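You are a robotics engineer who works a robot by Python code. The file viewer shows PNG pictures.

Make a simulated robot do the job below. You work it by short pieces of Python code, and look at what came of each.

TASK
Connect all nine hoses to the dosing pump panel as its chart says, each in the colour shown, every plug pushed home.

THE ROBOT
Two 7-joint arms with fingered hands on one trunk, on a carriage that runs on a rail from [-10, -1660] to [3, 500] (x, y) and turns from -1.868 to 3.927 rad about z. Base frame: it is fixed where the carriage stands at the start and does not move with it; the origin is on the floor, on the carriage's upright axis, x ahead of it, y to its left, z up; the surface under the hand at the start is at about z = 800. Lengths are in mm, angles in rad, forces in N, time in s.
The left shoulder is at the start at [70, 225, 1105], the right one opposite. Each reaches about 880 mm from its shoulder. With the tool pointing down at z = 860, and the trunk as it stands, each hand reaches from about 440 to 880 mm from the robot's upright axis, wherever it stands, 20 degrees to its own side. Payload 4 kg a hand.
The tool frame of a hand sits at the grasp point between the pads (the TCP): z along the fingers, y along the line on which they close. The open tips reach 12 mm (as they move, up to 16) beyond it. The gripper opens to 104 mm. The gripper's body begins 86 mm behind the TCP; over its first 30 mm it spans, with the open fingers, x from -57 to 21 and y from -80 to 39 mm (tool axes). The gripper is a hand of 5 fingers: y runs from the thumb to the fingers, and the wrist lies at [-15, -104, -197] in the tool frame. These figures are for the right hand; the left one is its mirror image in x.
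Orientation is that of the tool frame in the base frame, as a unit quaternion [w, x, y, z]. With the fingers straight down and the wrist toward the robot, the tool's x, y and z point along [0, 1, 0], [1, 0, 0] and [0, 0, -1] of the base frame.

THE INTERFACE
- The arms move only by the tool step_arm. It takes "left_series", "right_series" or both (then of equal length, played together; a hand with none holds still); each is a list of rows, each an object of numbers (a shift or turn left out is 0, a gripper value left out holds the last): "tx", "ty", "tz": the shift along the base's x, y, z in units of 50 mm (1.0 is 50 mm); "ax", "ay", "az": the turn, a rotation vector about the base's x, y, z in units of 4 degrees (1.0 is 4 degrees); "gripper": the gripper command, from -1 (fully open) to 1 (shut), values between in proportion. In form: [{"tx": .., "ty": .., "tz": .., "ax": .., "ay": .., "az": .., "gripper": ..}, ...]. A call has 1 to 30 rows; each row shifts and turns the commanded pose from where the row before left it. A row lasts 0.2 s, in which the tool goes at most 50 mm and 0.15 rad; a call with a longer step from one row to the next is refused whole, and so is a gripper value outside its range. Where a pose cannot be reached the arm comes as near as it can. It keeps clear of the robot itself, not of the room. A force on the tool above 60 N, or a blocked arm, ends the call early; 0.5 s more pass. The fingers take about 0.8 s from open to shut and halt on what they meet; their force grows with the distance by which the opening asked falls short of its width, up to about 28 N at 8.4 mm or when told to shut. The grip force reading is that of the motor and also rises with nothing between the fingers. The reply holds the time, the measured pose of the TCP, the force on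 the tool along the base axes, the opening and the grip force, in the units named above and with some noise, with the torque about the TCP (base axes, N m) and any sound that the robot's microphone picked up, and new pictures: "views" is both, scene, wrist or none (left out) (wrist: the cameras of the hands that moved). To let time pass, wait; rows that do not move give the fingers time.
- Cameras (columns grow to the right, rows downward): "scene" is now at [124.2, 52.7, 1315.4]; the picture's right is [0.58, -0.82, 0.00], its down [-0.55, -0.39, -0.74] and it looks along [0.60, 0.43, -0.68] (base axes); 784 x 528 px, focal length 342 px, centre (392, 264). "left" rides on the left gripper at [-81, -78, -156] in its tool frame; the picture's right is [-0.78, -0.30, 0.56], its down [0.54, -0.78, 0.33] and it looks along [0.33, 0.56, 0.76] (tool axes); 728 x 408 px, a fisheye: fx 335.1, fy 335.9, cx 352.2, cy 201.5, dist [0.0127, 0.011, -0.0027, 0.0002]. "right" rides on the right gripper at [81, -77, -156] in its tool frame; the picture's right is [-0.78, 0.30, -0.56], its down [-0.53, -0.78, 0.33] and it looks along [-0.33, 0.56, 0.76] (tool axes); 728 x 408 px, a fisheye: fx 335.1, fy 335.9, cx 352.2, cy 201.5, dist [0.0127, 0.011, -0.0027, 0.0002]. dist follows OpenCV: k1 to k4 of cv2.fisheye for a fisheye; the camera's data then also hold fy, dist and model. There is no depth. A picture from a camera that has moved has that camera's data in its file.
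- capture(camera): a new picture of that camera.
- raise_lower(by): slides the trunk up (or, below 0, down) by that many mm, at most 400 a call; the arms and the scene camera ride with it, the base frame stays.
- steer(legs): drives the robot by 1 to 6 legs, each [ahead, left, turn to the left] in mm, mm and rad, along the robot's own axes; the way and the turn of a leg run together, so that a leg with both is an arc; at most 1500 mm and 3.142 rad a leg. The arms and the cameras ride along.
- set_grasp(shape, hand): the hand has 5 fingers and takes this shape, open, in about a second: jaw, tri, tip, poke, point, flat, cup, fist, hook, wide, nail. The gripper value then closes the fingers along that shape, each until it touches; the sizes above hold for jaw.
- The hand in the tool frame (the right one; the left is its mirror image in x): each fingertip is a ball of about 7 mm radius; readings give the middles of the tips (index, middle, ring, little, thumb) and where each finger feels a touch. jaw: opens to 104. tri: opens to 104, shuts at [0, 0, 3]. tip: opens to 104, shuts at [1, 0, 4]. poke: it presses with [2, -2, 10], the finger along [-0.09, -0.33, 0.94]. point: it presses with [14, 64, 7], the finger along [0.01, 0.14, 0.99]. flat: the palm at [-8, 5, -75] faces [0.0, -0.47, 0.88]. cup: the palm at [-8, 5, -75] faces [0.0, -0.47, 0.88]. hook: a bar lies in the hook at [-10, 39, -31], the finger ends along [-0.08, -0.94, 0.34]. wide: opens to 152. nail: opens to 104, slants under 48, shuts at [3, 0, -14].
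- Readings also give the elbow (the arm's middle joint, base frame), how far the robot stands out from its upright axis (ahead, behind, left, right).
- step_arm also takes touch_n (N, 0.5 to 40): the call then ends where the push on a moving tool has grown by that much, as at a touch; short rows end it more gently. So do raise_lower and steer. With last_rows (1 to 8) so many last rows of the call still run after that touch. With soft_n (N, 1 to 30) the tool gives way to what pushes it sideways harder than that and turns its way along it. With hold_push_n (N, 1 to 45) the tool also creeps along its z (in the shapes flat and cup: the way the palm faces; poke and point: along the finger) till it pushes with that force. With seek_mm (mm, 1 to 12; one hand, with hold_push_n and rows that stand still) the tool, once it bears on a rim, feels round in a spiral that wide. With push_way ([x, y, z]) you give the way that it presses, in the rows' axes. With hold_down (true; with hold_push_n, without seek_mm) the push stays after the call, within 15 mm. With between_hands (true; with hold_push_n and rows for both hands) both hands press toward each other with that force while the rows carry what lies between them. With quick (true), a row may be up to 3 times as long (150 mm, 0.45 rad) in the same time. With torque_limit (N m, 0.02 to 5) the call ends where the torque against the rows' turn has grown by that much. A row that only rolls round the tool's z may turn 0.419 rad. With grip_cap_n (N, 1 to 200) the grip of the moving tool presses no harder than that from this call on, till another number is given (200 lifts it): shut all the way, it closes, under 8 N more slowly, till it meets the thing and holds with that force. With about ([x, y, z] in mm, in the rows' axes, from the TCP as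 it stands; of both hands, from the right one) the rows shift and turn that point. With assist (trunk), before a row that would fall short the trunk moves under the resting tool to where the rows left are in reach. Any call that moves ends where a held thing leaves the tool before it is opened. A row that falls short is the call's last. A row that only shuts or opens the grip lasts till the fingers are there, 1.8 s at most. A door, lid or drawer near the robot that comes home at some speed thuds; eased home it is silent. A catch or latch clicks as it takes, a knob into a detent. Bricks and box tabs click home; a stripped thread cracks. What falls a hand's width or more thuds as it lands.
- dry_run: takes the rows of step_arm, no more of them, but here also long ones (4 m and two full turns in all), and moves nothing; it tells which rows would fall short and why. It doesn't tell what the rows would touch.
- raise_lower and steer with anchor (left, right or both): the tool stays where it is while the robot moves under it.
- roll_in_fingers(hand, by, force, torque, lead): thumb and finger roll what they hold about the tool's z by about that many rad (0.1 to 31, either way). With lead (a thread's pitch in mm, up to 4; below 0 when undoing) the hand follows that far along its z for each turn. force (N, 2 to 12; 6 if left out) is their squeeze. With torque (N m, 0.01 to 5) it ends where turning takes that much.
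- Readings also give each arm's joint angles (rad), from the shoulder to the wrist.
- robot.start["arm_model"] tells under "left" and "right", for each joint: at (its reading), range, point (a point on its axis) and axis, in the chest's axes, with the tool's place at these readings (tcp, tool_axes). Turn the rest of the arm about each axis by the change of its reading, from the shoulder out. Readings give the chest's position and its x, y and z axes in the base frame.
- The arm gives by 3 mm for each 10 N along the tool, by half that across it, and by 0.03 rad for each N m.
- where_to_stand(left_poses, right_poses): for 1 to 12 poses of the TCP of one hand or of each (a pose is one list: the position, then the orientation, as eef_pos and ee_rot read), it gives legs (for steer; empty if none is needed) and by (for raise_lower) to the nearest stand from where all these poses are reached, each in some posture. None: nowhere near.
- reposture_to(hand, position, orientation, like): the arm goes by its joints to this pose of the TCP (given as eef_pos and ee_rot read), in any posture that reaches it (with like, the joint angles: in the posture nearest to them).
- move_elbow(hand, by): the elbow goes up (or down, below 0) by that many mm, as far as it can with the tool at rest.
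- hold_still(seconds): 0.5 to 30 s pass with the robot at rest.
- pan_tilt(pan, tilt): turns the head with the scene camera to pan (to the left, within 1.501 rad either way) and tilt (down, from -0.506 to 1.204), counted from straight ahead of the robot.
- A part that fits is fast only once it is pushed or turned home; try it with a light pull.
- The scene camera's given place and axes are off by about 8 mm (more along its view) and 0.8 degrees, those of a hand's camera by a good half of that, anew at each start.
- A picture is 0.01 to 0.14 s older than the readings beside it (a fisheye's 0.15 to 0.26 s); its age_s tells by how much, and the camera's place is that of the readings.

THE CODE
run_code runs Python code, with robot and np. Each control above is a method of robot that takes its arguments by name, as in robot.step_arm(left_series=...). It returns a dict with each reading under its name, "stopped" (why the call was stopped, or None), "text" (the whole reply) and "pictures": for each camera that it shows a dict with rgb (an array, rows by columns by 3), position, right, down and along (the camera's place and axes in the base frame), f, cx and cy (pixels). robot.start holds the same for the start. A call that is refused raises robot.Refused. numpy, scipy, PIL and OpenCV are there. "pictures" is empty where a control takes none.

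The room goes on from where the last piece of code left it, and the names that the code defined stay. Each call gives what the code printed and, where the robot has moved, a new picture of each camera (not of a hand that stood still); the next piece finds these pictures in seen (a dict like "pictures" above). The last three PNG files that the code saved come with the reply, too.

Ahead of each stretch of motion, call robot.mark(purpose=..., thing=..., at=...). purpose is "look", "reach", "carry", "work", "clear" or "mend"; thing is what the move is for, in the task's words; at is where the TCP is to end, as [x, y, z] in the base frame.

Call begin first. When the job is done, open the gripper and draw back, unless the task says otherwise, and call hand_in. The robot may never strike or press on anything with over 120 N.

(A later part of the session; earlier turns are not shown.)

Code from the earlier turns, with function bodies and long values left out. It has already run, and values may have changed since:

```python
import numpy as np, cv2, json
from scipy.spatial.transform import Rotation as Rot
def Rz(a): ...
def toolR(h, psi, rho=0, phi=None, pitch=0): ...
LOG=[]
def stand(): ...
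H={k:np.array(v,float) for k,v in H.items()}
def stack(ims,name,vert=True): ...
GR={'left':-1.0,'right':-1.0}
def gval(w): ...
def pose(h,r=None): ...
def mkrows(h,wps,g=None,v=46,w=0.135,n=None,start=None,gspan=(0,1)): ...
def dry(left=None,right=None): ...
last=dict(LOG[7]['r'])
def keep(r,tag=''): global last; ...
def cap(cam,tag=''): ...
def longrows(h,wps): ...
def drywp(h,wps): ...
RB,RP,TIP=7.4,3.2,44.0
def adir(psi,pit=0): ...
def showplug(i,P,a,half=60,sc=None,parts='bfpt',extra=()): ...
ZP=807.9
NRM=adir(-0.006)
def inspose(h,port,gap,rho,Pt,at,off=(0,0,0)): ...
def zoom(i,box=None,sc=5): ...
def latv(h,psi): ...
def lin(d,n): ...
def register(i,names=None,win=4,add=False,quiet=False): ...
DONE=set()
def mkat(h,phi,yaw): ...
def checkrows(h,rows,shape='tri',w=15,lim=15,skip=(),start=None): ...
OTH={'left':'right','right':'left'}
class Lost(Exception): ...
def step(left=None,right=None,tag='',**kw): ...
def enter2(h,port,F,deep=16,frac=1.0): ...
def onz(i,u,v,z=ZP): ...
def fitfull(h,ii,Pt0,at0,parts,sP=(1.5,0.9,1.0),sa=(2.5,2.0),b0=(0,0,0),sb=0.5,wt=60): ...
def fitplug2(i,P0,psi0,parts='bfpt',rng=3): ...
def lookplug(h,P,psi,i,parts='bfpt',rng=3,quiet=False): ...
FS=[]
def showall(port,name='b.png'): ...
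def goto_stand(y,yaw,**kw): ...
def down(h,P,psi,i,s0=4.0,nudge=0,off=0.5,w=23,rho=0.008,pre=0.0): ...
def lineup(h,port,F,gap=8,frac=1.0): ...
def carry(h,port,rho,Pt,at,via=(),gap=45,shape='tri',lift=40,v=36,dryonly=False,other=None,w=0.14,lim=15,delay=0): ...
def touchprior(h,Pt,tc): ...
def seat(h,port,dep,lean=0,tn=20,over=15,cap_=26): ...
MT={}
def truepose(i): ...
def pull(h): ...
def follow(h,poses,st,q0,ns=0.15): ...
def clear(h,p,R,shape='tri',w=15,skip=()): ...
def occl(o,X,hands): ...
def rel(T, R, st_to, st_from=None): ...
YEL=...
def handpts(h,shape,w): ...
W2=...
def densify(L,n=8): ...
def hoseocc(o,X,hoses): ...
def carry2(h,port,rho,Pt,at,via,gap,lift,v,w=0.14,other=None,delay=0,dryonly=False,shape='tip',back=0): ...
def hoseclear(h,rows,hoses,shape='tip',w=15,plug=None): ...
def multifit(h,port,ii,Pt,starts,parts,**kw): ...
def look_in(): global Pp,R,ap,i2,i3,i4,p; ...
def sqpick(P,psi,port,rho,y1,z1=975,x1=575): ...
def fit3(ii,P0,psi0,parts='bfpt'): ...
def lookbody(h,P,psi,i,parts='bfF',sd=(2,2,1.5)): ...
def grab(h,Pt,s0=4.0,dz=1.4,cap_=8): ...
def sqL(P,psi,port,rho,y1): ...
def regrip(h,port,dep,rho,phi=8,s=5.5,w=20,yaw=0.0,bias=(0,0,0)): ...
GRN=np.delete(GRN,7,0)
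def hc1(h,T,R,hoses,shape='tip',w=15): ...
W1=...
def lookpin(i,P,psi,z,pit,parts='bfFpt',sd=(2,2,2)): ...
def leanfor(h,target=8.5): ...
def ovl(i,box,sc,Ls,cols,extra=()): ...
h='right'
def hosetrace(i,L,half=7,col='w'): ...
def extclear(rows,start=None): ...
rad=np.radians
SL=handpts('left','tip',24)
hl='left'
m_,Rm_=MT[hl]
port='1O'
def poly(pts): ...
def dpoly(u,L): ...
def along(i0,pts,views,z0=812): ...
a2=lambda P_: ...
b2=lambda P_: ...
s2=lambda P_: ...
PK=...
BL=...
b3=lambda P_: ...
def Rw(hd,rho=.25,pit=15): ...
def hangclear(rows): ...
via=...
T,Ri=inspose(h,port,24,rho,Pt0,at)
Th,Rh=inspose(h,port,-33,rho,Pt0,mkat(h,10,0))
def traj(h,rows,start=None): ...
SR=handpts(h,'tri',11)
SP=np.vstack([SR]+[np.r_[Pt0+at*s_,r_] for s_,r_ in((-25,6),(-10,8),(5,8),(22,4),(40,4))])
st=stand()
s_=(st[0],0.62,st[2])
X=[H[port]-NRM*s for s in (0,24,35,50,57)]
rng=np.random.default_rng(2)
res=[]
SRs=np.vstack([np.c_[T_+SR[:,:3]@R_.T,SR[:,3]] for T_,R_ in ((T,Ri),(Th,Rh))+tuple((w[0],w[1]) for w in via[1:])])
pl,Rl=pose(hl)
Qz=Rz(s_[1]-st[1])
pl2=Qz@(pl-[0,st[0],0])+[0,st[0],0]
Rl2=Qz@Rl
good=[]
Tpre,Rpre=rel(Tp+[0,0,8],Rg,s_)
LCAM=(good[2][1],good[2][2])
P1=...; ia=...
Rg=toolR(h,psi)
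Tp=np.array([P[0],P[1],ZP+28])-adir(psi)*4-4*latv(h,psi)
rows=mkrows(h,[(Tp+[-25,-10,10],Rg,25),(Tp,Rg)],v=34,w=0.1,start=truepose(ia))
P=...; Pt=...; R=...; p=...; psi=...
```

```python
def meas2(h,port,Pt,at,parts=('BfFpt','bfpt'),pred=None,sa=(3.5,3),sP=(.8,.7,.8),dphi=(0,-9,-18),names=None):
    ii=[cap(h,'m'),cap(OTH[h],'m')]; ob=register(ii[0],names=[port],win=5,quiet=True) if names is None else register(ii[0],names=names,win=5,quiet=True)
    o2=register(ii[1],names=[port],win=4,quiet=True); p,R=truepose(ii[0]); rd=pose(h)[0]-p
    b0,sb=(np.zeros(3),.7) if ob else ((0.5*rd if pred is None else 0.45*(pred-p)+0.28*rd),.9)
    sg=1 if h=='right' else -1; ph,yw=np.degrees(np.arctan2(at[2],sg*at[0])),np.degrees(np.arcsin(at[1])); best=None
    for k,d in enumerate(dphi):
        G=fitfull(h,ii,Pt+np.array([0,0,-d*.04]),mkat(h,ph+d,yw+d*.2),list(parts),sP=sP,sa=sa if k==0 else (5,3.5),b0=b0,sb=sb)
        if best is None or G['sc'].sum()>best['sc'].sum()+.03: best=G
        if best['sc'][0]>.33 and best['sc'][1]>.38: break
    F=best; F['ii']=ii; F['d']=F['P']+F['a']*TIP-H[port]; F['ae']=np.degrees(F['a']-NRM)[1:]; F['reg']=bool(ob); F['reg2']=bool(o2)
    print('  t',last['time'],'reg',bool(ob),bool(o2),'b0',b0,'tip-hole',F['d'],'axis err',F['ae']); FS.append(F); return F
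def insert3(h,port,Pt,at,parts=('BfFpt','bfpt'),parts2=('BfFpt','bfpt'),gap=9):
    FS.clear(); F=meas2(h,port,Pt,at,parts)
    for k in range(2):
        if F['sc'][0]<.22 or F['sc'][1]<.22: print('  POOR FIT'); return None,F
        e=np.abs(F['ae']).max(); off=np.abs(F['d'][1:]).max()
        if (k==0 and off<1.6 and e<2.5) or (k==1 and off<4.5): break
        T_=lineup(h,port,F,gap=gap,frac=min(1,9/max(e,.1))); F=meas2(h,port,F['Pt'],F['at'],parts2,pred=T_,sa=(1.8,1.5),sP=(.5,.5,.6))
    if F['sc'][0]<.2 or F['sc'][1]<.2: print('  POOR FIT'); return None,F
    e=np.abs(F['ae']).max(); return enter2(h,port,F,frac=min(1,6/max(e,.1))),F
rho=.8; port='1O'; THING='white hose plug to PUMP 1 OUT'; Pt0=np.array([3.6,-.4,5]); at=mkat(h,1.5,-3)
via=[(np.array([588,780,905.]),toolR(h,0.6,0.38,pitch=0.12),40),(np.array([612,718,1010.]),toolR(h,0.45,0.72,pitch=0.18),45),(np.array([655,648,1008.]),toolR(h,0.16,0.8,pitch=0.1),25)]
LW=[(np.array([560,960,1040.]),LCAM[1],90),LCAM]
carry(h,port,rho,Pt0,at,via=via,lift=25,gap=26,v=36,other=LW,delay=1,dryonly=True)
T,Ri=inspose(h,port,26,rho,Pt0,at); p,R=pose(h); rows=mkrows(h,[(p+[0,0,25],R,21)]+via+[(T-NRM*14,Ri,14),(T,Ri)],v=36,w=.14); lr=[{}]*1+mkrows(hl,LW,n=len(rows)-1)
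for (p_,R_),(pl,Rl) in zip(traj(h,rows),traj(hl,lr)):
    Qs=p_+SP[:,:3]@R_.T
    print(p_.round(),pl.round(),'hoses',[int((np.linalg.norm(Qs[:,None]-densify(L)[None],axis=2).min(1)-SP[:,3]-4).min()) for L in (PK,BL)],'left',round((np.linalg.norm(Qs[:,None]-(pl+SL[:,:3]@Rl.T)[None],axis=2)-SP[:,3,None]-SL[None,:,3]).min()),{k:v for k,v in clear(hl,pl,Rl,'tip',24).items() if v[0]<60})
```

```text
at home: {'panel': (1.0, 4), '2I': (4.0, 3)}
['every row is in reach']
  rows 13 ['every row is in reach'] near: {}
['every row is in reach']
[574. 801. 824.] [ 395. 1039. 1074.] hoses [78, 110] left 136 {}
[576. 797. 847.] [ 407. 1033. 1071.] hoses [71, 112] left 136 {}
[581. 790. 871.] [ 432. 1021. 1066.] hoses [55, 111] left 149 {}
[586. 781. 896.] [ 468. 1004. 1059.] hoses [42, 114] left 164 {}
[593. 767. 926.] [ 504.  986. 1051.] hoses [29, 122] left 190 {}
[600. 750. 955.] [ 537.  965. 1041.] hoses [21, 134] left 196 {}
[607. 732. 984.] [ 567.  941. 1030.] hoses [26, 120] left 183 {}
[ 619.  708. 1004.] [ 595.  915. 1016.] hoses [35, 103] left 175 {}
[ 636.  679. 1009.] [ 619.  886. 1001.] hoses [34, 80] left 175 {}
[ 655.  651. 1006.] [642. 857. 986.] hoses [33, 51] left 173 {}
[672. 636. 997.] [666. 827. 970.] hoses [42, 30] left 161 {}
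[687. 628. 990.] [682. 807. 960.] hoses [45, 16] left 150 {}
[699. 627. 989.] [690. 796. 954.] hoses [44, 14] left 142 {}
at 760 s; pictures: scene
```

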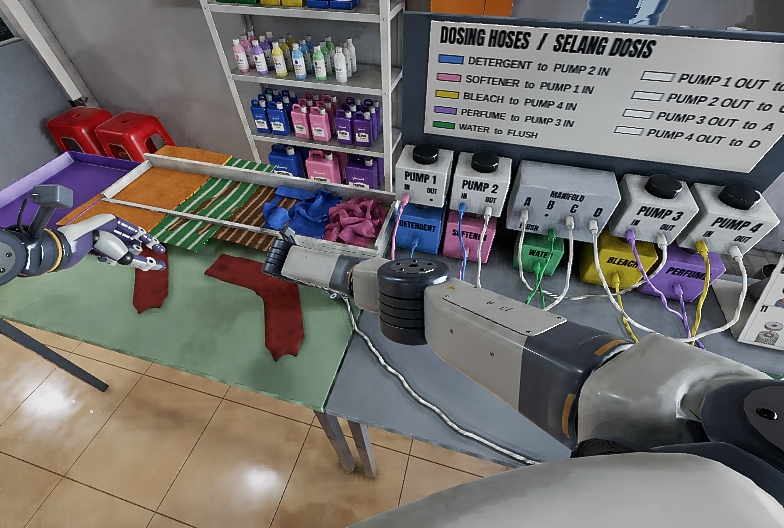

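```python
sn=False; dep=None
try:
    tc,Pt=grab(h,Pt,3.6,1.5,cap_=9); print(tc)
    assert tc[0] and tc[1] and tc[4]
    Pt=touchprior(h,Pt,tc)+[0,0,.7]; at=mkat(h,1.5,-3)
    carry(h,port,rho,Pt,at,via=via,lift=25,gap=26,v=36,other=LW,delay=1)
    dep,F=insert3(h,port,Pt,at)
    if dep is not None and dep<5:
        step(**{h:lin(-NRM*(max(dep,0)+7),2)}); F=meas2(h,port,F['Pt'],F['at']); dep=enter2(h,port,F,frac=min(1,6/max(np.abs(F['ae']).max(),.1)))
    if dep is not None and dep>9.5:
        sn=seat(h,port,dep,lean=leanfor(h),cap_=24)
        if sn: pull(h)
except Lost as e: print('LOST',e)
showall(port)
```

```text
right t 761.6 p [572.8, 799.6, 812.2] F [0.7, -1.4, 4.8] T [-0.06, 0.02, 0.02] w 11.1 gf 8.6 q [ 1.06 -0.19 -1.42  0.41  0.58 -1.56  2.3 ] elb [378.0, 589.3, 1128.3] stop: None
    ['right_touch: [[8.7, 6.2, 5.4], [-10.5, 9.4, 9.5], -, -, [-0.3, -8.1, 4.2]]', "right joints allow a turn about the tool's z of: [0.0, -2.269]"]
  fit [ 2.99 -1.49  4.97  4.01 -0.48 -0.01  0.01  0.01] sc [0.47]
[[8.7, 6.2, 5.4], [-10.5, 9.4, 9.5], None, None, [-0.3, -8.1, 4.2]]
left t 764.7 p [688.7, 796.7, 954.1] F [0.4, 0.5, -0.4] T [0.01, 0.02, 0.0] w 24.0 gf 0.0 q [ 1.06 -0.12 -0.98  0.49  1.55 -0.48  0.11] elb [207.1, 844.4, 1133.2] stop: None
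    ['right_touch: [[9.3, 7.2, 5.3], [-8.5, 8.5, 3.8], -, -, [0.5, -6.4, 4.5]]', "left joints allow a turn about the tool's z of: [0.0, 0.0]", "right joints allow a turn about the tool's z of: [0.698, -6.283]"]
right t 764.7 p [700.7, 626.5, 987.0] F [0.2, 0.4, -0.7] T [0.05, 0.0, -0.01] w 10.0 gf 8.9 q [ 0.97  0.76 -0.83  1.35  1.17 -1.61  2.65] elb [495.2, 300.7, 1155.8] stop: None
    ['right_touch: [[9.3, 7.2, 5.3], [-8.5, 8.5, 3.8], -, -, [0.5, -6.4, 4.5]]', "left joints allow a turn about the tool's z of: [0.0, 0.0]", "right joints allow a turn about the tool's z of: [0.698, -6.283]"]
  no holes in 462
  fit [ 3.29 -0.46  4.97  1.21 -1.82  1.89 -0.5  -0.05] sc [0.36 0.48]
  t 764.7 reg False True b0 [ 1.39 -0.32 -0.27] tip-hole [-25.48  -0.72  -1.68] axis err [-1.07 -0.02]
right t 766.4 p [716.3, 626.4, 988.5] F [-0.1, 0.5, -0.3] T [-0.02, 0.03, 0.03] w 10.0 gf 9.0 q [ 1.01  0.73 -0.84  1.25  1.17 -1.61  2.57] elb [502.5, 312.0, 1160.0] stop: None
    ['right_touch: [[8.9, 7.7, 5.1], [-9.0, 6.8, 4.3], -, -, [0.5, -7.4, 3.9]]', "right joints allow a turn about the tool's z of: [0.873, -6.283]"]
  no holes in 464
  fit [ 3.38 -0.57  5.02 -1.   -0.82  0.63  0.24  0.56] sc [0.42 0.45]
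  t 766.4 reg False True b0 [ 0.07 -0.4   0.37] tip-hole [-8.44 -1.02  0.32] axis err [-2.5   0.65]
right t 769.1 p [737.7, 625.4, 989.2] F [1.2, 0.5, 0.0] T [0.01, -0.03, 0.05] w 8.0 gf 9.7 q [ 1.05  0.69 -0.84  1.12  1.16 -1.61  2.45] elb [508.8, 326.2, 1165.8] stop: stopped in row 9 (right hand): the force on the tool changed by as much as was asked; the commanded pose now lies on the row's line, as far along as the tool got
    ['right_touch: [[9.0, 7.2, 4.4], [-8.6, 6.6, 5.5], -, -, [-1.0, -6.9, 4.1]]', "right joints allow a turn about the tool's z of: [0.873, -3.665]", "stopped in row 9 (right hand): the force on the tool changed by as much as was asked; the commanded pose now lies on the row's line, as far along as the tool got"]
  depth 12.8
  phi now -1.0
right t 771.0 p [759.5, 625.2, 990.7] F [-17.5, -3.0, 1.5] T [-0.06, 0.15, -0.1] w 7.3 gf 23.9 q [ 1.05  0.69 -0.85  1.13  1.07 -1.54  2.56] elb [504.8, 330.4, 1164.3] stop: None
    ['right_touch: [[7.2, 7.3, 5.1], [-9.8, 6.6, 4.6], -, -, [-4.3, -6.9, 3.8]]', "right joints allow a turn about the tool's z of: [0.873, -3.84]", 'heard: snap']
  SNAP
right t 772.1 p [757.2, 624.5, 991.4] F [6.2, 0.0, 2.0] T [0.02, -0.03, 0.03] w 6.8 gf 24.5 q [ 1.03  0.71 -0.84  1.19  1.06 -1.54  2.6 ] elb [504.0, 321.0, 1161.3] stop: None
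    ['left_mean force: [0.39, 0.01, 0.0]', 'right_mean force: [5.69, -0.3, 2.03]', 'right_touch: [[7.8, 6.1, 5.8], [-9.7, 7.4, 5.2], -, -, [-2.2, -8.1, 4.9]]', "right joints allow a turn about the tool's z of: [1.047, -4.014]"]
  pull force 5.7
at 772 s; pictures: scene, right, left, b.png
```

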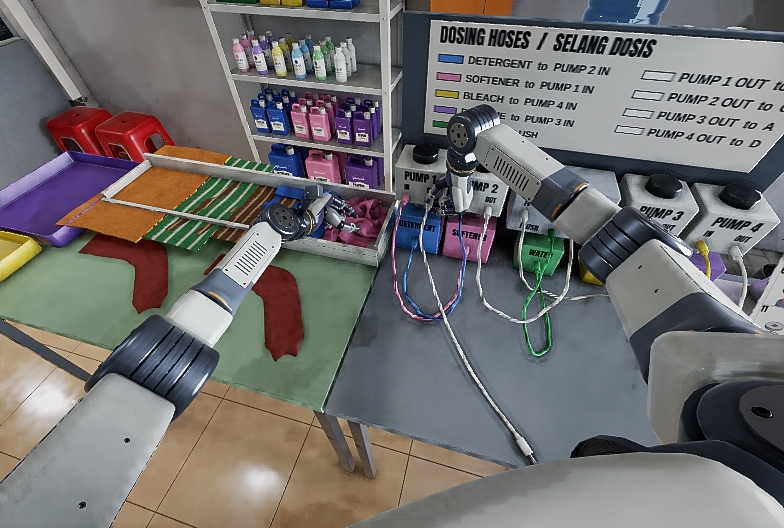

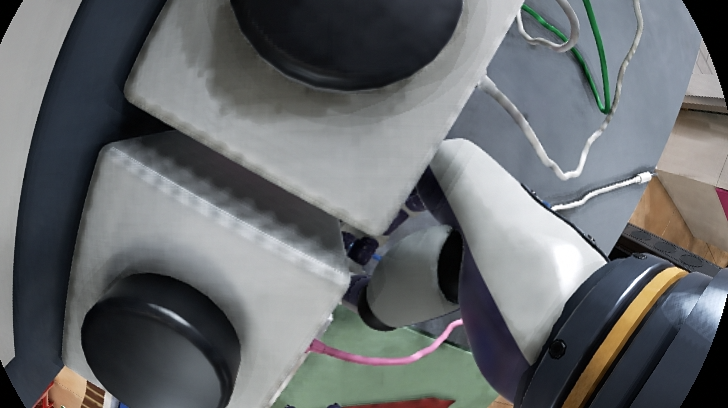

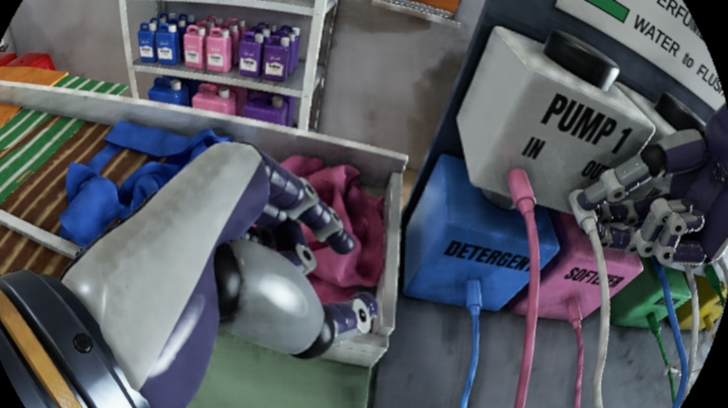

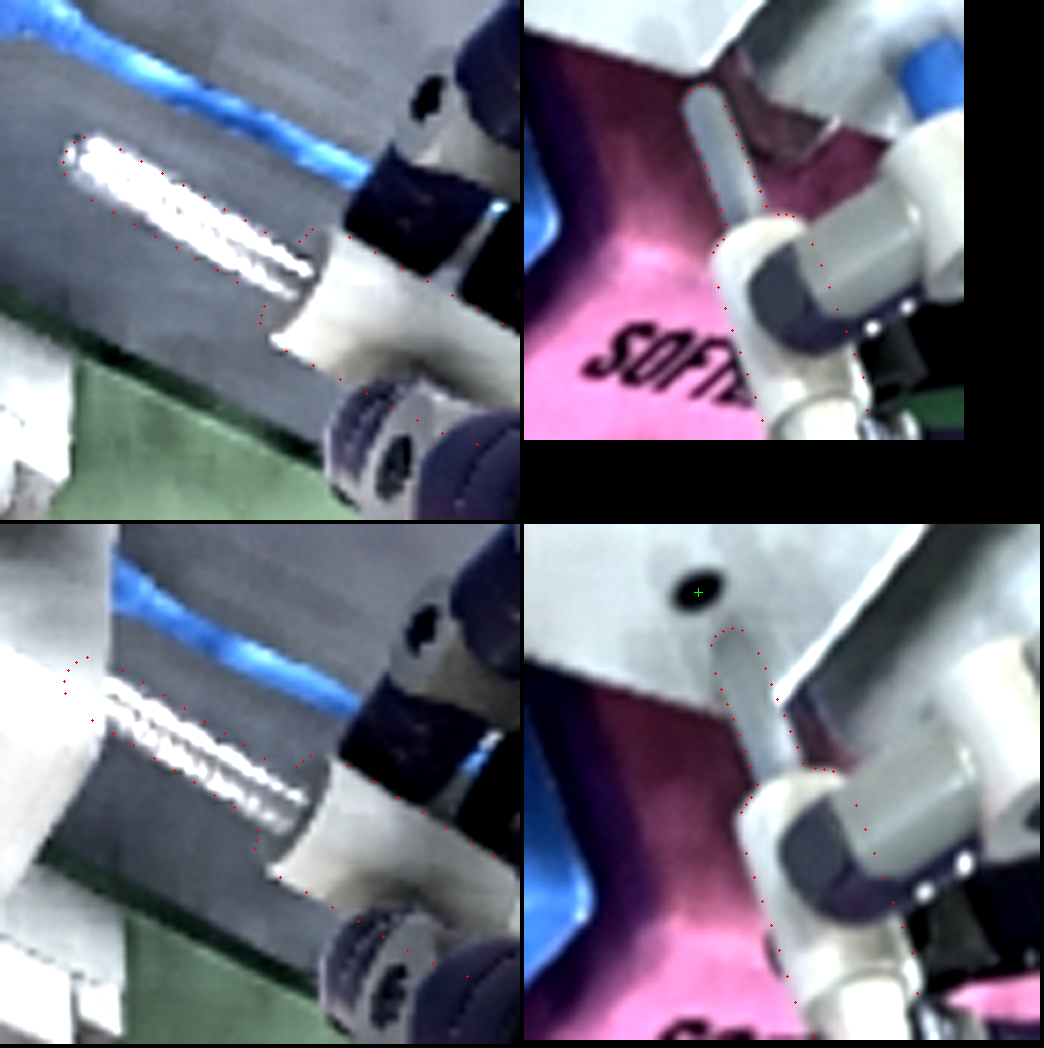

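```python
DONE.add('1O'); ic=cap('scene'); ia=cap('right'); ib=cap('left'); register(ic,win=4)
a_=onz(ic,523,446); b_=onz(ic,533,461); print(a_,b_); PR,psR,s_=fitplug2(ic,a_,np.arctan2(*(b_-a_)[1::-1]),rng=4); print(PR,np.degrees(psR),s_,PR+adir(psR)*TIP)
stack([showplug(ic,PR,adir(psR)),showplug(ia,PR,adir(psR))],'a.png',False); stack([zoom(ic,(380,160,660,470),4)],'b.png')
for n_ in ('W1','W2','W3','GRN'): print(n_,np.round(globals()[n_]).astype(int).tolist())
print(H['F'],H['D'])
```

```text
no holes in 466
[334.29 361.96 807.9 ] [313.91 344.43 807.9 ]
[334.6 360.3 807.9] -140.02600654352773 0.5210120200197025 [300.88 332.04 807.9 ]
W1 [[728, 417, 995], [690, 413, 985], [662, 402, 955], [645, 380, 915], [640, 350, 870], [635, 300, 850], [632, 240, 855], [635, 178, 895], [650, 157, 928], [690, 140, 975], [728, 135, 986]]
W2 [[728, 273, 995], [678, 270, 989], [637, 257, 971], [593, 233, 960], [563, 203, 952], [548, 150, 946], [560, 90, 948], [600, 40, 958], [660, 10, 978], [726, 1, 987]]
W3 [[739, 322, 994], [676, 321, 977], [628, 329, 945], [599, 348, 907], [563, 365, 871], [535, 383, 849], [512, 410, 821], [488, 420, 820]]
GRN [[730, 346, 951], [672, 349, 946], [637, 370, 921], [606, 395, 894], [577, 401, 874], [551, 386, 853], [533, 365, 812], [542, 303, 825], [595, 305, 823], [666, 328, 829], [719, 341, 846]]
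[770.9  345.01 953.42] [770.23 273.1  995.46]
at 772 s; pictures: a.png, b.png
```

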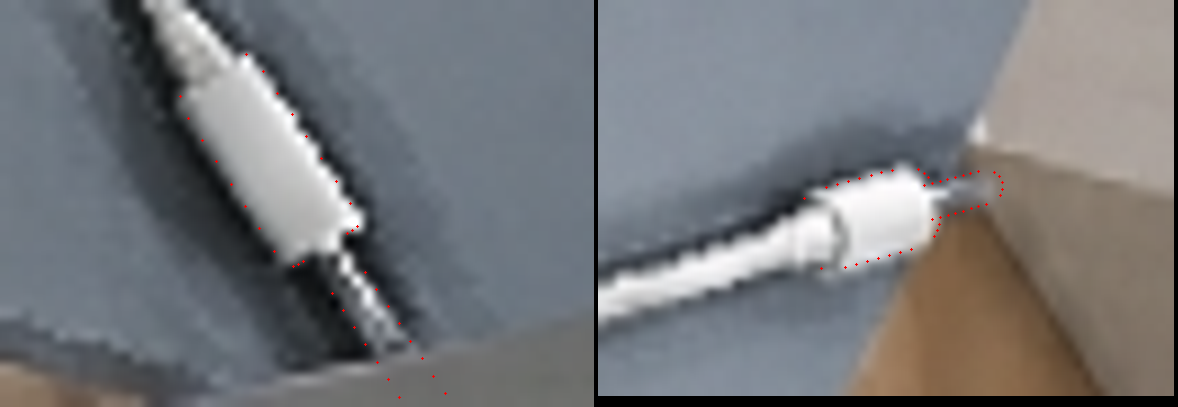

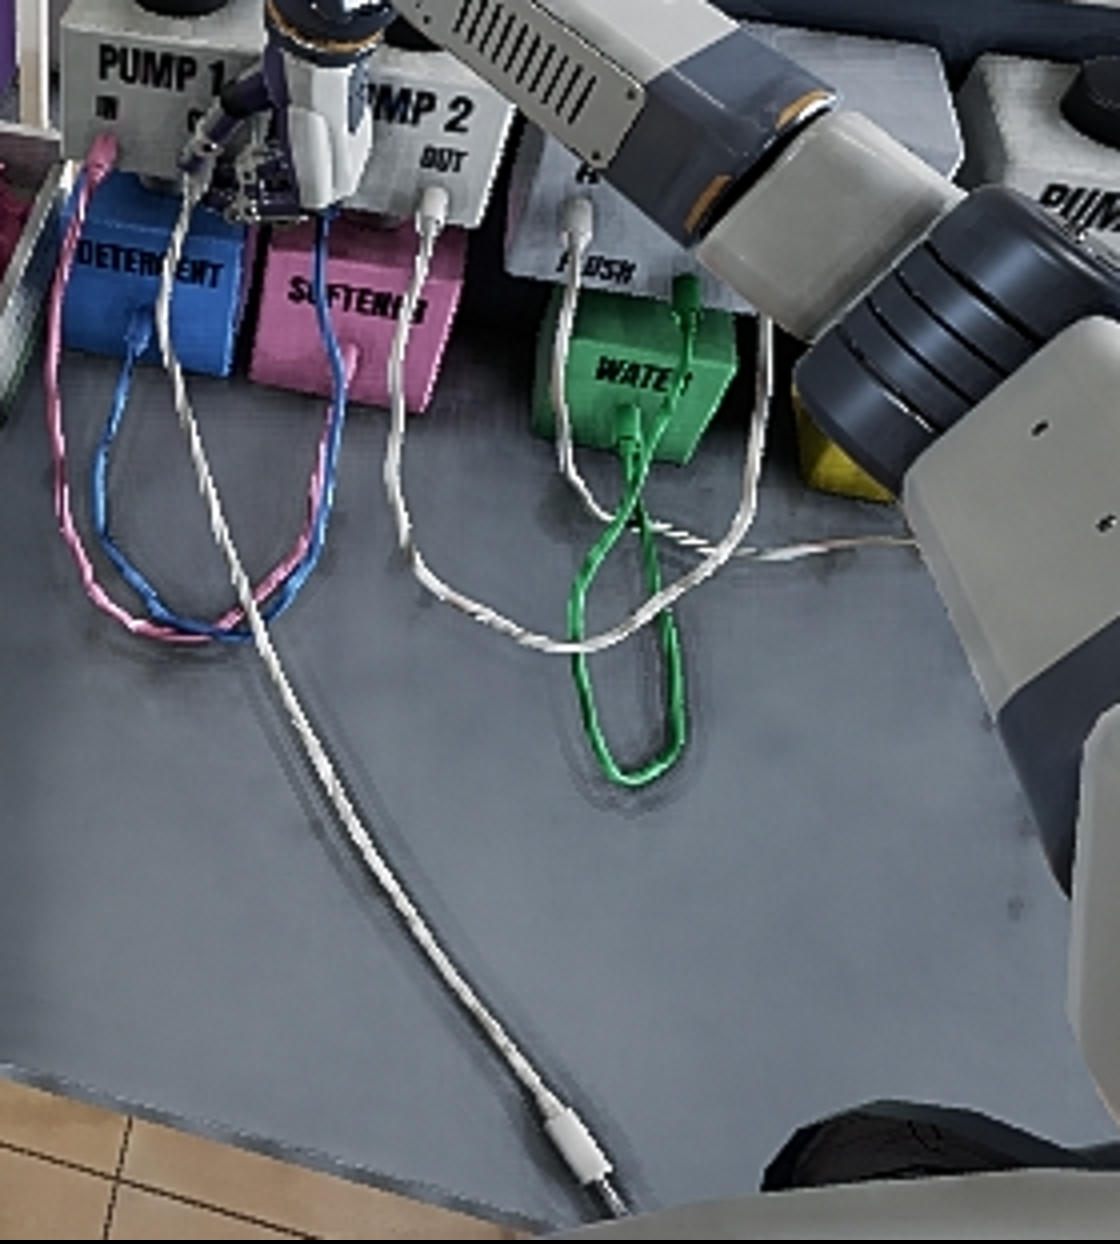

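```python
for k,hh in ((384,'right'),(392,'right'),(343,'right'),(358,'left'),(359,'left'),(262,'left'),(263,'left')):
    r_=LOG[k]['r']; p_,R_=pose(hh,r_); sg=1 if hh=='right' else -1; print(k,hh,p_.round(),round(np.degrees(np.arctan2(sg*R_[1,0],sg*R_[0,0]))),r_['robot x, y, heading'],r_['chest position'][2],r_[hh+'_joint angles'])
print(robot.start['arm_model']['left'] if False else [j['range'] for j in robot.start['arm_model']['left']['joints']] if 'joints' in robot.start['arm_model']['left'] else list(robot.start['arm_model']['left'].keys()))
PtL=np.array([-3.6,-.4,5.]); atL=mkat(hl,1.5,-2); rhoB=.28
def seqB(P,psi,rho=rhoB):
    return [(P+[0,10,70],toolR(hl,psi,0.1,rad(10))),(P+[0,2,4],toolR(hl,psi)),(P+[15,0,60],toolR(hl,psi+.15,0.1,pitch=0.1)),(np.array([430,350,940.]),toolR(hl,-1.5,.3,pitch=0.25)),(np.array([545,365,1000.]),toolR(hl,-0.65,.35,pitch=0.25)),inspose(hl,'B',30,rho,PtL,atL),inspose(hl,'B',-33,rho,PtL,mkat(hl,10,0))]
q0l=np.array(LOG[358]['r']['left_joint angles']); out=[]
for y in (200,275,350,425,497):
  for yw in (-.2,-.45,-.7,-.95):
    for z in (1290,1390):
        ms,qs,el=follow(hl,seqB(PR,psR),(y,yw,z),q0l); out.append((ms.min(),y,yw,z,ms,np.round(qs[0],2),np.round(qs[-1],2)))
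for o in sorted(out,key=lambda o:-o[0])[:12]: print(o[1:])
```

```text
384 right [402. 614. 812.] 112 [-1.1, 496.9, 0.408] 1287.6 [0.635, 0.562, -1.485, 1.977, 0.044, -1.367, 1.545]
392 right [330. 596. 813.] 88 [-1.1, 496.9, 0.408] 1288.1 [0.824, 0.368, -1.871, 2.03, 0.155, -1.81, 2.26]
343 right [379. 609. 812.] 92 [3.0, 498.4, 0.492] 1291.4 [0.894, 0.49, -1.859, 2.007, 0.188, -1.672, 2.225]
358 left [408.  61. 813.] -91 [0.7, 179.2, -0.242] 1290.4 [0.899, 0.29, -1.773, 1.803, 0.211, -1.541, 1.965]
359 left [678. 326. 998.] 3 [0.8, 179.1, -0.242] 1290.5 [1.068, 0.826, -0.986, 1.346, 1.276, -1.604, 2.262]
262 left [543. 327. 812.] -58 [0.3, 399.2, -0.304] 1228.9 [1.079, 0.384, -1.616, 1.651, 0.536, -1.719, 2.224]
263 left [679. 556. 987.] 2 [0.3, 399.2, -0.304] 1229.3 [1.089, 1.007, -0.941, 1.431, 1.442, -1.604, 2.241]
['at', 'range', 'point', 'axis', 'slides', 'tcp', 'tool_axes']
(200, -0.45, 1390, array([0.43, 0.42, 0.31, 0.31, 0.25, 0.28]), array([-0.24,  1.21, -1.05,  1.91, -0.72, -0.38,  1.68]), array([ 0.94,  0.84, -1.01,  1.15,  0.8 , -1.58,  2.33]))
(200, -0.2, 1390, array([0.49, 0.49, 0.42, 0.42, 0.24, 0.28]), array([-0.01,  1.05, -1.05,  1.87,  0.2 , -0.33,  0.6 ]), array([ 1.09,  0.39, -1.03,  0.79,  0.63, -1.54,  2.17]))
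(200, -0.7, 1390, array([0.43, 0.42, 0.27, 0.24, 0.32, 0.49]), array([-0.24,  1.31, -1.34,  1.91, -1.13, -0.71,  2.29]), array([ 0.67,  1.26, -0.94,  1.36,  1.01, -1.45,  2.47]))
(275, -0.7, 1390, array([0.36, 0.35, 0.22, 0.21, 0.3 , 0.33]), array([-0.24,  1.19, -1.19,  1.97, -0.81, -0.68,  1.91]), array([ 0.78,  1.1 , -0.96,  1.33,  0.93, -1.57,  2.53]))
(200, -0.2, 1290, array([0.21, 0.21, 0.2 , 0.23, 0.18, 0.22]), array([ 0.07,  1.28, -1.06,  2.19,  0.25, -0.47,  0.7 ]), array([ 1.36,  0.52, -1.38,  0.96,  0.99, -1.63,  2.27]))
(275, -0.2, 1290, array([0.19, 0.2 , 0.19, 0.24, 0.18, 0.22]), array([ 0.15,  1.04, -1.09,  2.21,  0.24, -0.72,  0.66]), array([ 1.38,  0.34, -1.42,  0.85,  1.  , -1.65,  2.33]))
(275, -0.2, 1390, array([0.47, 0.48, 0.43, 0.39, 0.18, 0.25]), array([ 0.06,  0.88, -1.08,  1.88,  0.15, -0.52,  0.6 ]), array([ 1.13,  0.21, -1.01,  0.65,  0.57, -1.55,  2.21]))
(350, -0.2, 1290, array([0.23, 0.26, 0.25, 0.21, 0.18, 0.22]), array([ 0.25,  0.81, -1.17,  2.16,  0.2 , -0.91,  0.68]), array([ 1.39,  0.12, -1.39,  0.61,  0.96, -1.64,  2.32]))
(275, -0.45, 1390, array([0.39, 0.39, 0.3 , 0.3 , 0.16, 0.2 ]), array([-0.14,  1.05, -1.05,  1.95, -0.34, -0.5 ,  1.25]), array([ 0.98,  0.68, -1.  ,  1.08,  0.73, -1.64,  2.38]))
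(350, -0.2, 1390, array([0.51, 0.53, 0.49, 0.29, 0.16, 0.16]), array([ 0.12,  0.69, -1.12,  1.84,  0.11, -0.67,  0.6 ]), array([ 1.24, -0.09, -0.97,  0.19,  0.49, -1.41,  2.17]))
(350, -0.7, 1390, array([0.34, 0.34, 0.23, 0.22, 0.15, 0.19]), array([-0.19,  1.02, -1.08,  1.99, -0.52, -0.72,  1.55]), array([ 0.86,  0.92, -0.96,  1.25,  0.84, -1.67,  2.57]))
(425, -0.95, 1390, array([0.32, 0.32, 0.19, 0.14, 0.17, 0.26]), array([-0.23,  0.98, -1.06,  2.  , -0.56, -0.9 ,  1.73]), array([ 0.7 ,  1.14, -0.88,  1.34,  0.98, -1.63,  2.72]))
at 772 s; pictures: none, as the robot has not moved
```

```python
st=stand()
for sB in ((275,-.2,st[2]),(230,-.25,st[2]),(320,-.2,st[2])):
    sq=[rel(t_,R_,sB) for t_,R_ in seqB(PR,psR)]; print(sB); drywp(hl,[rel(np.array([450,520,1000.]),toolR(hl,-1.6,.2,pitch=.1),sB)]+sq)
try: print(np.round(YEL).astype(int).tolist())
except Exception as e: print(e)
W3=np.array([(739,322,994),(676,321,977),(628,329,945),(592,352,910),(565,400,880),(585,460,885),(620,490,925),(680,495,975),(735,495,986)],float)
PUR=np.array([(735,195,986),(680,190,970),(630,170,920),(580,120,850),(560,80,810)],float)
stack([ovl(ic,(380,160,784,470),3,[W1,W2,W3,GRN,PUR,YEL],[(255,0,0),(255,255,0),(0,255,255),(255,0,255),(255,128,0),(0,0,255)])],'a.png')
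k=402; stack([ovl(422,(380,160,700,360),4,[W1,W2,W3,GRN,PUR,YEL],[(255,0,0),(255,255,0),(0,255,255),(255,0,255),(255,128,0),(0,0,255)])],'b.png')
```

```text
(275, -0.2, 1287.2)
['every row is in reach']
(230, -0.25, 1287.2)
['every row is in reach']
(320, -0.2, 1287.2)
['every row is in reach']
[[731, 59, 987], [692, 64, 982], [640, 68, 973], [592, 74, 955], [554, 78, 932], [525, 95, 863]]
at 772 s; pictures: scene, a.png, b.png
```

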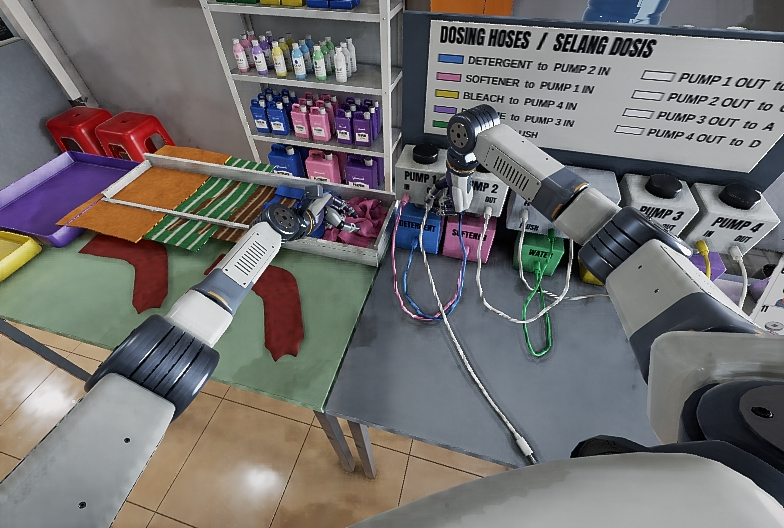

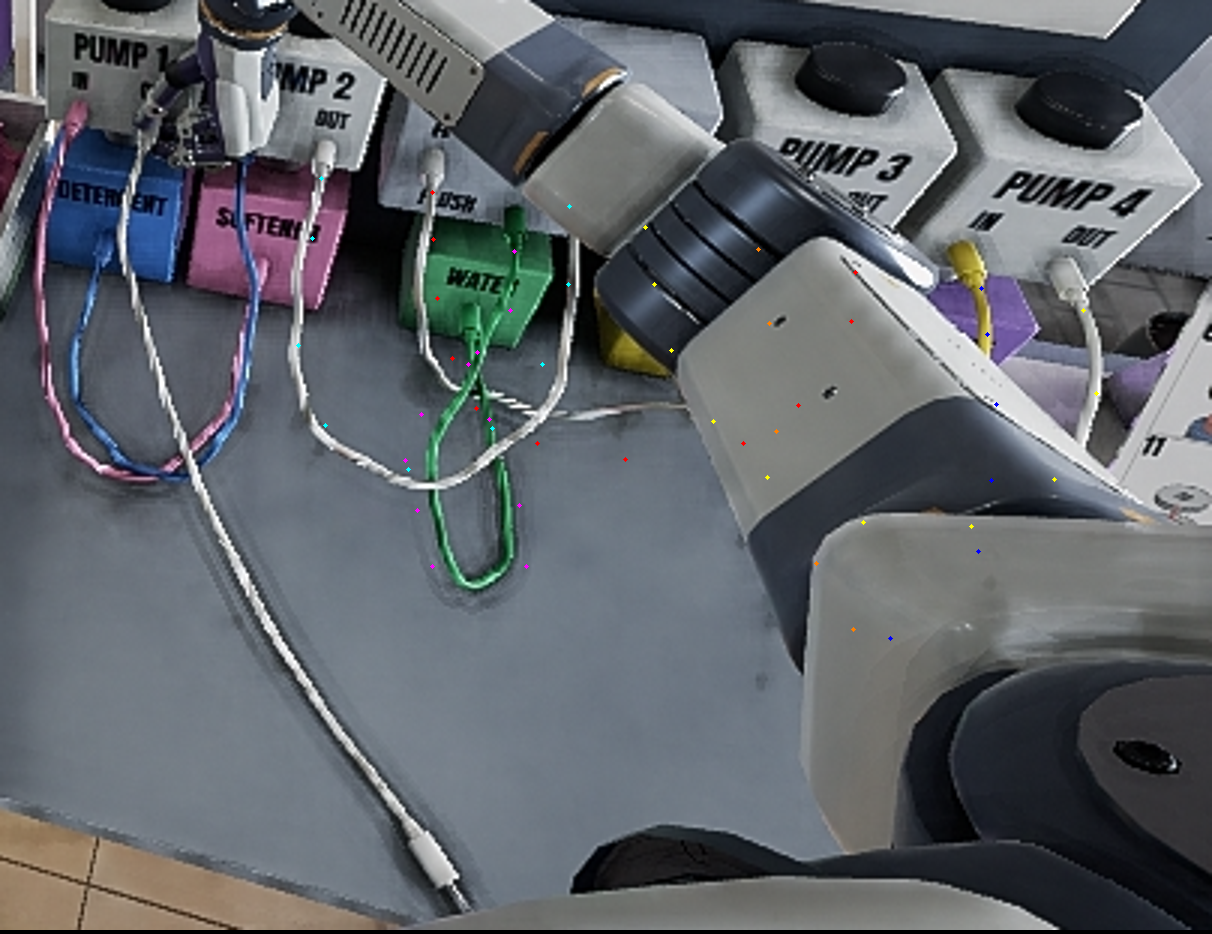

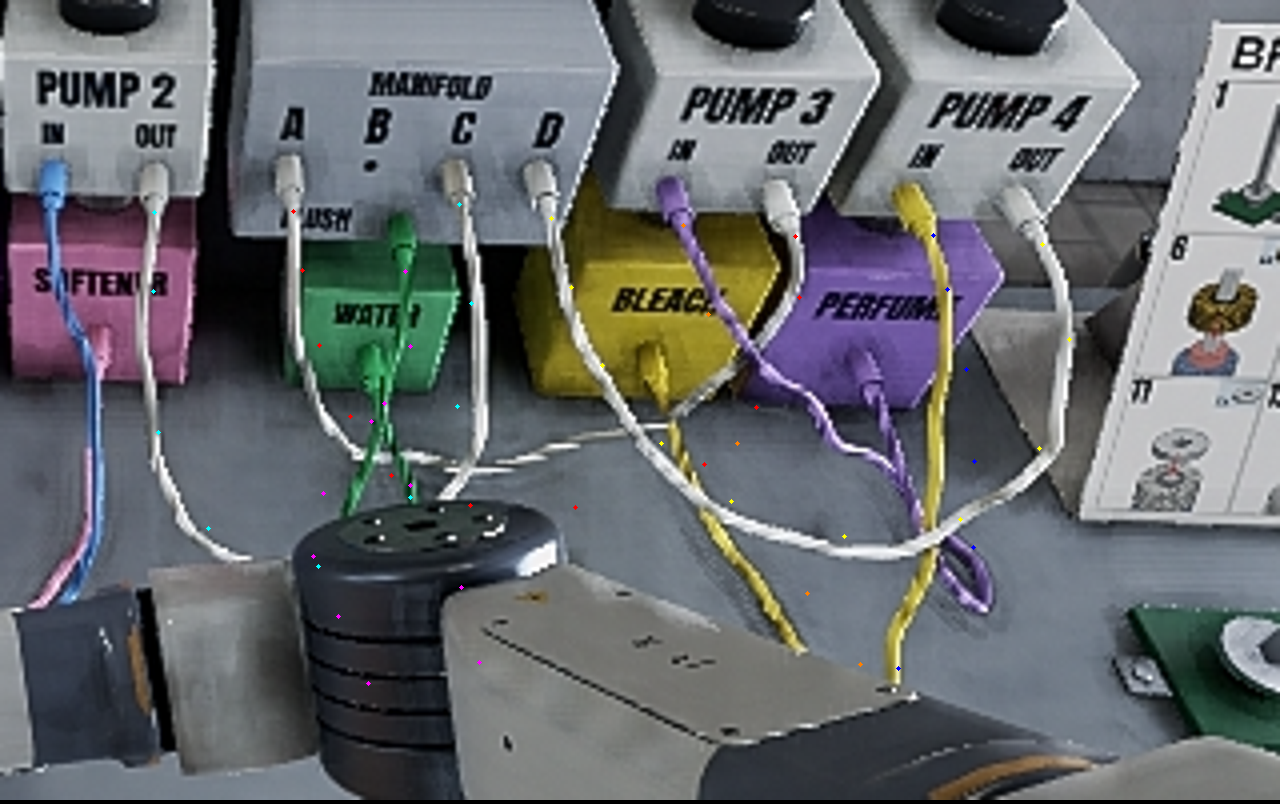

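```python
sB=(275,-.2,st[2]); SLt=handpts(hl,'tri',11); SRo=handpts(h,'tri',22); mR,RmR=MT[h]; M_=np.diag([1,-1,1.]); Rseed=M_@LCAM[1]@np.diag([-1,1,1.])
TB,RB_=inspose(hl,'B',22,rhoB,PtL,atL); X=[H['B']-NRM*s for s in (0,9,22,35,50)]
SLs=np.vstack([np.c_[T_+SLt[:,:3]@R_.T,SLt[:,3]] for T_,R_ in seqB(PR,psR)[3:]]); hoses=[W1,W2,W3,GRN,PUR,YEL]; HQ=np.vstack([densify(L) for L in hoses])
plugs=[np.array([H[k],H[k]-NRM*40]) for k in('C','D')]
rng=np.random.default_rng(3); res=[]; sh=Rz(sB[1])@np.array([70,-225,0])+[0,sB[0],sB[2]]
for k in range(60000):
    Rn=Rot.from_rotvec(rng.normal(size=3)*.45).as_matrix()@Rseed; cp=np.array([rng.uniform(500,640),rng.uniform(110,230),rng.uniform(1070,1190)]); Rc=Rn@RmR; v=Rc.T@(H['B']-NRM*25-cp); dist=np.linalg.norm(v); th=np.arccos(v[2]/dist); u=335*th*v[:2]/np.linalg.norm(v[:2])
    if not(-240<u[0]<-70 and -120<u[1]<90): continue
    T_=cp-Rn@mR; Qn=T_+SRo[:,:3]@Rn.T
    if (Qn[:,2]-SRo[:,3]).min()<1005 or (Qn[:,0]+SRo[:,3]).max()>735: continue
    if np.linalg.norm(T_+Rn@np.array([-15,-104,-197.])-sh)>660: continue
    if (np.linalg.norm(Qn[:,None]-SLs[None,:,:3],axis=2)-SRo[:,3,None]-SLs[None,:,3]).min()<60: continue
    res.append((np.linalg.norm(Rot.from_matrix(Rn@Rseed.T).as_rotvec())*40+dist+0.7*(cp[2]-1030),T_,Rn,cp,u,dist))
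res.sort(key=lambda r:r[0]); print(len(res)); good=[]
RLEAVE=(np.array([575,590,1062.]),toolR(h,0.25,0.6,pitch=0.3))
for r_ in res[:60]:
    o=occl(r_[3],X,[(hl,TB,RB_,'tri',11),(h,r_[1],r_[2],'tri',22)]); o2=hoseocc(r_[3],X,[W3,W2]+plugs)
    if min(o[:4])<4 or min(o2)<12: continue
    t=dry(right=longrows(h,[RLEAVE,rel(r_[1],r_[2],sB)]))['text']
    if 'every row' not in t: continue
    good.append(r_); print(round(r_[0]),r_[1].round(),'cam',r_[3].round(),r_[4].round(),round(r_[5]),o,o2,'z',r_[2][:,2].round(2),min(hc1(h,r_[1],r_[2],hoses,'tri',22)))
    if len(good)>4: break
```

```text
809
at 772 s; pictures: scene
```

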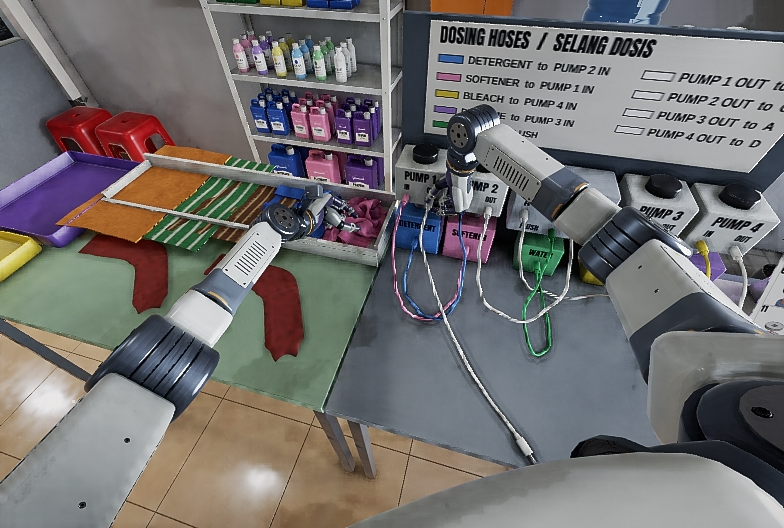

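```python
for r_ in res[:8]:
    o=occl(r_[3],X,[(hl,TB,RB_,'tri',11),(h,r_[1],r_[2],'tri',22)]); o2=hoseocc(r_[3],X,[W3,W2]+plugs)
    t=dry(right=longrows(h,[RLEAVE,rel(r_[1],r_[2],sB)]))['text']
    print(round(r_[0]),r_[1].round(),'cam',r_[3].round(),r_[4].round(),round(r_[5]),o,o2,t[:130])
```

```text
363 [ 707.  248. 1038.] cam [ 523.  228. 1091.] [-145.   24.] 280 [14, 11, 9, 5, -4] [26, 28, 30, 32, 35] right hand would fall short: row 2 (row 2: the arm would meet the other arm; short by 174.0 mm and 1.03 rad; the last pose is in r
379 [ 696.  207. 1034.] cam [ 527.  228. 1122.] [-210.   43.] 290 [13, 10, 6, 4, -1] [29, 30, 33, 35, 37] right hand would fall short: row 2 (row 2: the arm would meet the other arm; short by 134.0 mm and 0.716 rad; the last pose is in 
380 [ 704.  216. 1029.] cam [ 538.  219. 1125.] [-188.   21.] 288 [16, 13, 8, 5, 0] [28, 29, 32, 34, 36] right hand would fall short: row 2 (row 2: the arm would meet the other arm; short by 146.0 mm and 0.785 rad; the last pose is in 
385 [ 709.  213. 1041.] cam [ 535.  209. 1123.] [-192.   54.] 294 [18, 14, 9, 6, -1] [26, 28, 31, 33, 35] right hand would fall short: row 2 (row 2: the arm would meet the other arm; short by 147.0 mm and 0.785 rad; the last pose is in 
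386 [ 700.  201. 1023.] cam [ 569.  221. 1162.] [-221.   78.] 284 [16, 16, 10, 3, 1] [32, 32, 33, 36, 38] right hand would fall short: row 2 (row 2: the arm would meet the other arm; short by 128.0 mm and 0.541 rad; the last pose is in 
388 [ 701.  191. 1054.] cam [ 522.  224. 1116.] [-234.    2.] 292 [13, 10, 7, 5, -2] [28, 29, 32, 34, 36] right hand would fall short: row 2 (row 2: the arm would meet the other arm; short by 123.0 mm and 0.768 rad; the last pose is in 
390 [ 682.  180. 1032.] cam [ 508.  210. 1108.] [-235.   17.] 307 [15, 12, 9, 6, -3] [26, 28, 30, 32, 35] right hand would fall short: row 2 (row 2: the arm would meet the other arm; short by 103.0 mm and 0.611 rad; the last pose is in 
390 [ 705.  207. 1038.] cam [ 552.  226. 1153.] [-210.   72.] 288 [16, 13, 7, 2, 2] [32, 32, 34, 36, 38] right hand would fall short: row 2 (row 2: the arm would meet the other arm; short by 139.0 mm and 0.663 rad; the last pose is in
at 772 s; pictures: scene
```

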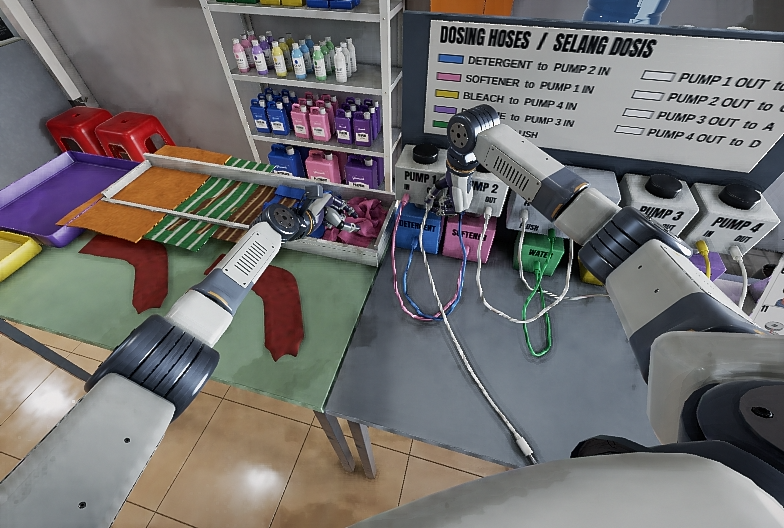

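```python
RC0=(res[2][1],res[2][2]); W4=np.array([(735,630,986),(690,632,975),(650,628,945),(610,612,900),(565,585,855),(520,550,825),(470,500,806),(400,420,804),(350,373,807)],float)
p,R=pose(h); out_=-R[:,2]; Rs=rel(*RC0,sB)[1]; Rend=Rot.from_rotvec(Rot.from_matrix(Rs@R.T).as_rotvec()*.6).as_matrix()@R
R1=Rot.from_rotvec([-.18,0,0]).as_matrix()@R; R2=Rot.from_rotvec([-.3,0,0]).as_matrix()@R
wp=[(p-NRM*24+[0,-2,5],R1,10),(p-NRM*62+[0,-10,34],R2,25),(np.array([620,625,1060.]),Rot.from_rotvec(Rot.from_matrix(Rend@R2.T).as_rotvec()*.4).as_matrix()@R2,40),(np.array([545,650,1075.]),Rend)]
G0=GR[h]; GR[h]=gval(21); rows=[dict(gripper=gval(21)),{}]+mkrows(h,wp,v=40); GR[h]=G0
LPRE=(PR+[10,12,125],toolR(hl,psR+.1,0.1,rad(8))); tl,Rl_=rel(*LPRE,sB); print(tl.round(),np.degrees(np.arctan2(-Rl_[1,0],-Rl_[0,0])))
pl,Rl=pose(hl); lw=[(pl+[-110,70,45],Rl,70),(np.array([330,880,985.]),Rot.from_rotvec(Rot.from_matrix(Rl_@Rl.T).as_rotvec()*.65).as_matrix()@Rl,90),(tl,Rl_)]
lr=mkrows(hl,lw,v=46); print(len(rows),len(lr)); n=max(len(rows),len(lr)); GR[h]=gval(21); rows=[dict(gripper=gval(21)),{}]+mkrows(h,wp,v=40,n=n-2); GR[h]=G0; lr=mkrows(hl,lw,v=46,n=len(rows))
checkrows(h,rows,'tri',21,lim=15,skip=('1O',),start=(p,R)); print(hoseclear(h,rows,[PK,np.vstack([H['2I']-NRM*40,BL]),W4],'tri',21)); checkrows(hl,lr,'tip',24,lim=60,start=(pl,Rl))
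print([l for l in dry(left=lr,right=rows)['text'].split('\n') if 'fingertips' not in l])
# sweep of the drive
for t in np.linspace(0,1,7):
    s2_=(st[0]+(sB[0]-st[0])*t,st[1]+(sB[1]-st[1])*t); Qz=Rz(s2_[1]-st[1]); f=lambda T_:Qz@(T_-[0,st[0],0])+[0,s2_[0],0]
    print(f(wp[-1][0]).round(),min(x[0] for x in clear(h,f(wp[-1][0]),Qz@Rend,'tri',21).values()),min(hc1(h,f(wp[-1][0]),Qz@Rend,hoses+[PK,BL,W4],'tri',21)),f(tl).round(),min(hc1(hl,f(tl),Qz@Rl_,[W4,PK],'tri',104)))
```

```text
[166. 815. 933.] -86.91111432106125
18 15
  rows 18 ['n/a'] near: {'panel': (-1.0, 0, 0), '2I': (2.0, 2, 2)}
[[ 44  44  43  42  54  70  81  92  99 105 110 115 120 124 128 134 138 140]
 [  9   9   8   8  21  44  56  66  75  83  92 100 108 116 125 132 136 138]
 [ 11  11   8   7  19  39  49  58  69  79  90  99 106 114 121 129 136 139]]
  rows 18 ['n/a'] near: {}
['every row is in reach']
[ 545.  650. 1075.] 167.0 138 [166. 815. 933.] 345
[ 561.  538. 1075.] 157.0 115 [207. 752. 933.] 280
[ 566.  424. 1075.] 153.0 123 [245. 685. 933.] 229
[ 561.  311. 1075.] 159.0 106 [278. 612. 933.] 187
[ 546.  199. 1075.] 177.0 103 [306. 535. 933.] 137
[ 520.   89. 1075.] 175.0 110 [328. 455. 933.] 108
[ 485.  -16. 1075.] 110.0 156 [345. 372. 933.] 116
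at 772 s; pictures: scene
```

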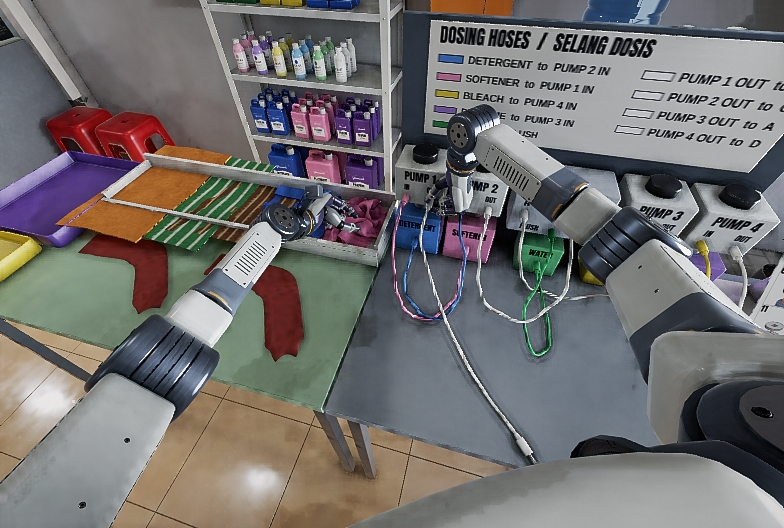

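```python
robot.mark(purpose="clear",thing="white hose plug in PUMP 1 OUT",at=[545.,650.,1075.])
r=step(left=lr,right=rows); i_1o=cap('scene')
robot.mark(purpose="reach",thing="white hose plug for B",at=[float(PR[0]),float(PR[1]),812.])
keep(robot.set_grasp(shape='tri',hand='left')); GR['left']=-1.0; print(last['left_shape'],last['left_gripper_width'])
goto_stand(sB[0],sB[1]); print(pose(hl)[0],pose(h)[0])
il=cap('left'); ic=cap('scene'); ia=cap('right')
stack([zoom(i_1o,(380,150,660,470),3)],'a.png')
```

```text
left t 777.2 p [163.5, 815.8, 934.0] F [1.1, 0.2, -0.8] T [0.0, -0.03, -0.04] w 24.0 gf 0.2 q [ 0.7   1.25 -1.34  2.49  0.62 -0.94  0.86] elb [-182.2, 1028.8, 1195.2] stop: None
    ["left joints allow a turn about the tool's z of: [4.014, 0.0]", "right joints allow a turn about the tool's z of: [1.396, -1.222]"]
right t 777.2 p [540.7, 650.9, 1071.0] F [0.6, -0.4, 0.5] T [0.01, -0.02, -0.02] w 22.6 gf 0.0 q [ 0.87  1.11 -1.16  2.35  0.25 -1.22  2.39] elb [469.2, 190.5, 1184.8] stop: None
    ["left joints allow a turn about the tool's z of: [4.014, 0.0]", "right joints allow a turn about the tool's z of: [1.396, -1.222]"]
tri 100.0
stand [5.3, 277.7, -0.205] [0.3, 275.3, 1288.3] None
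[343.9 373.4 933.8] [ 482.4  -15.5 1072.5]
at 781 s; pictures: scene, right, left, a.png
```

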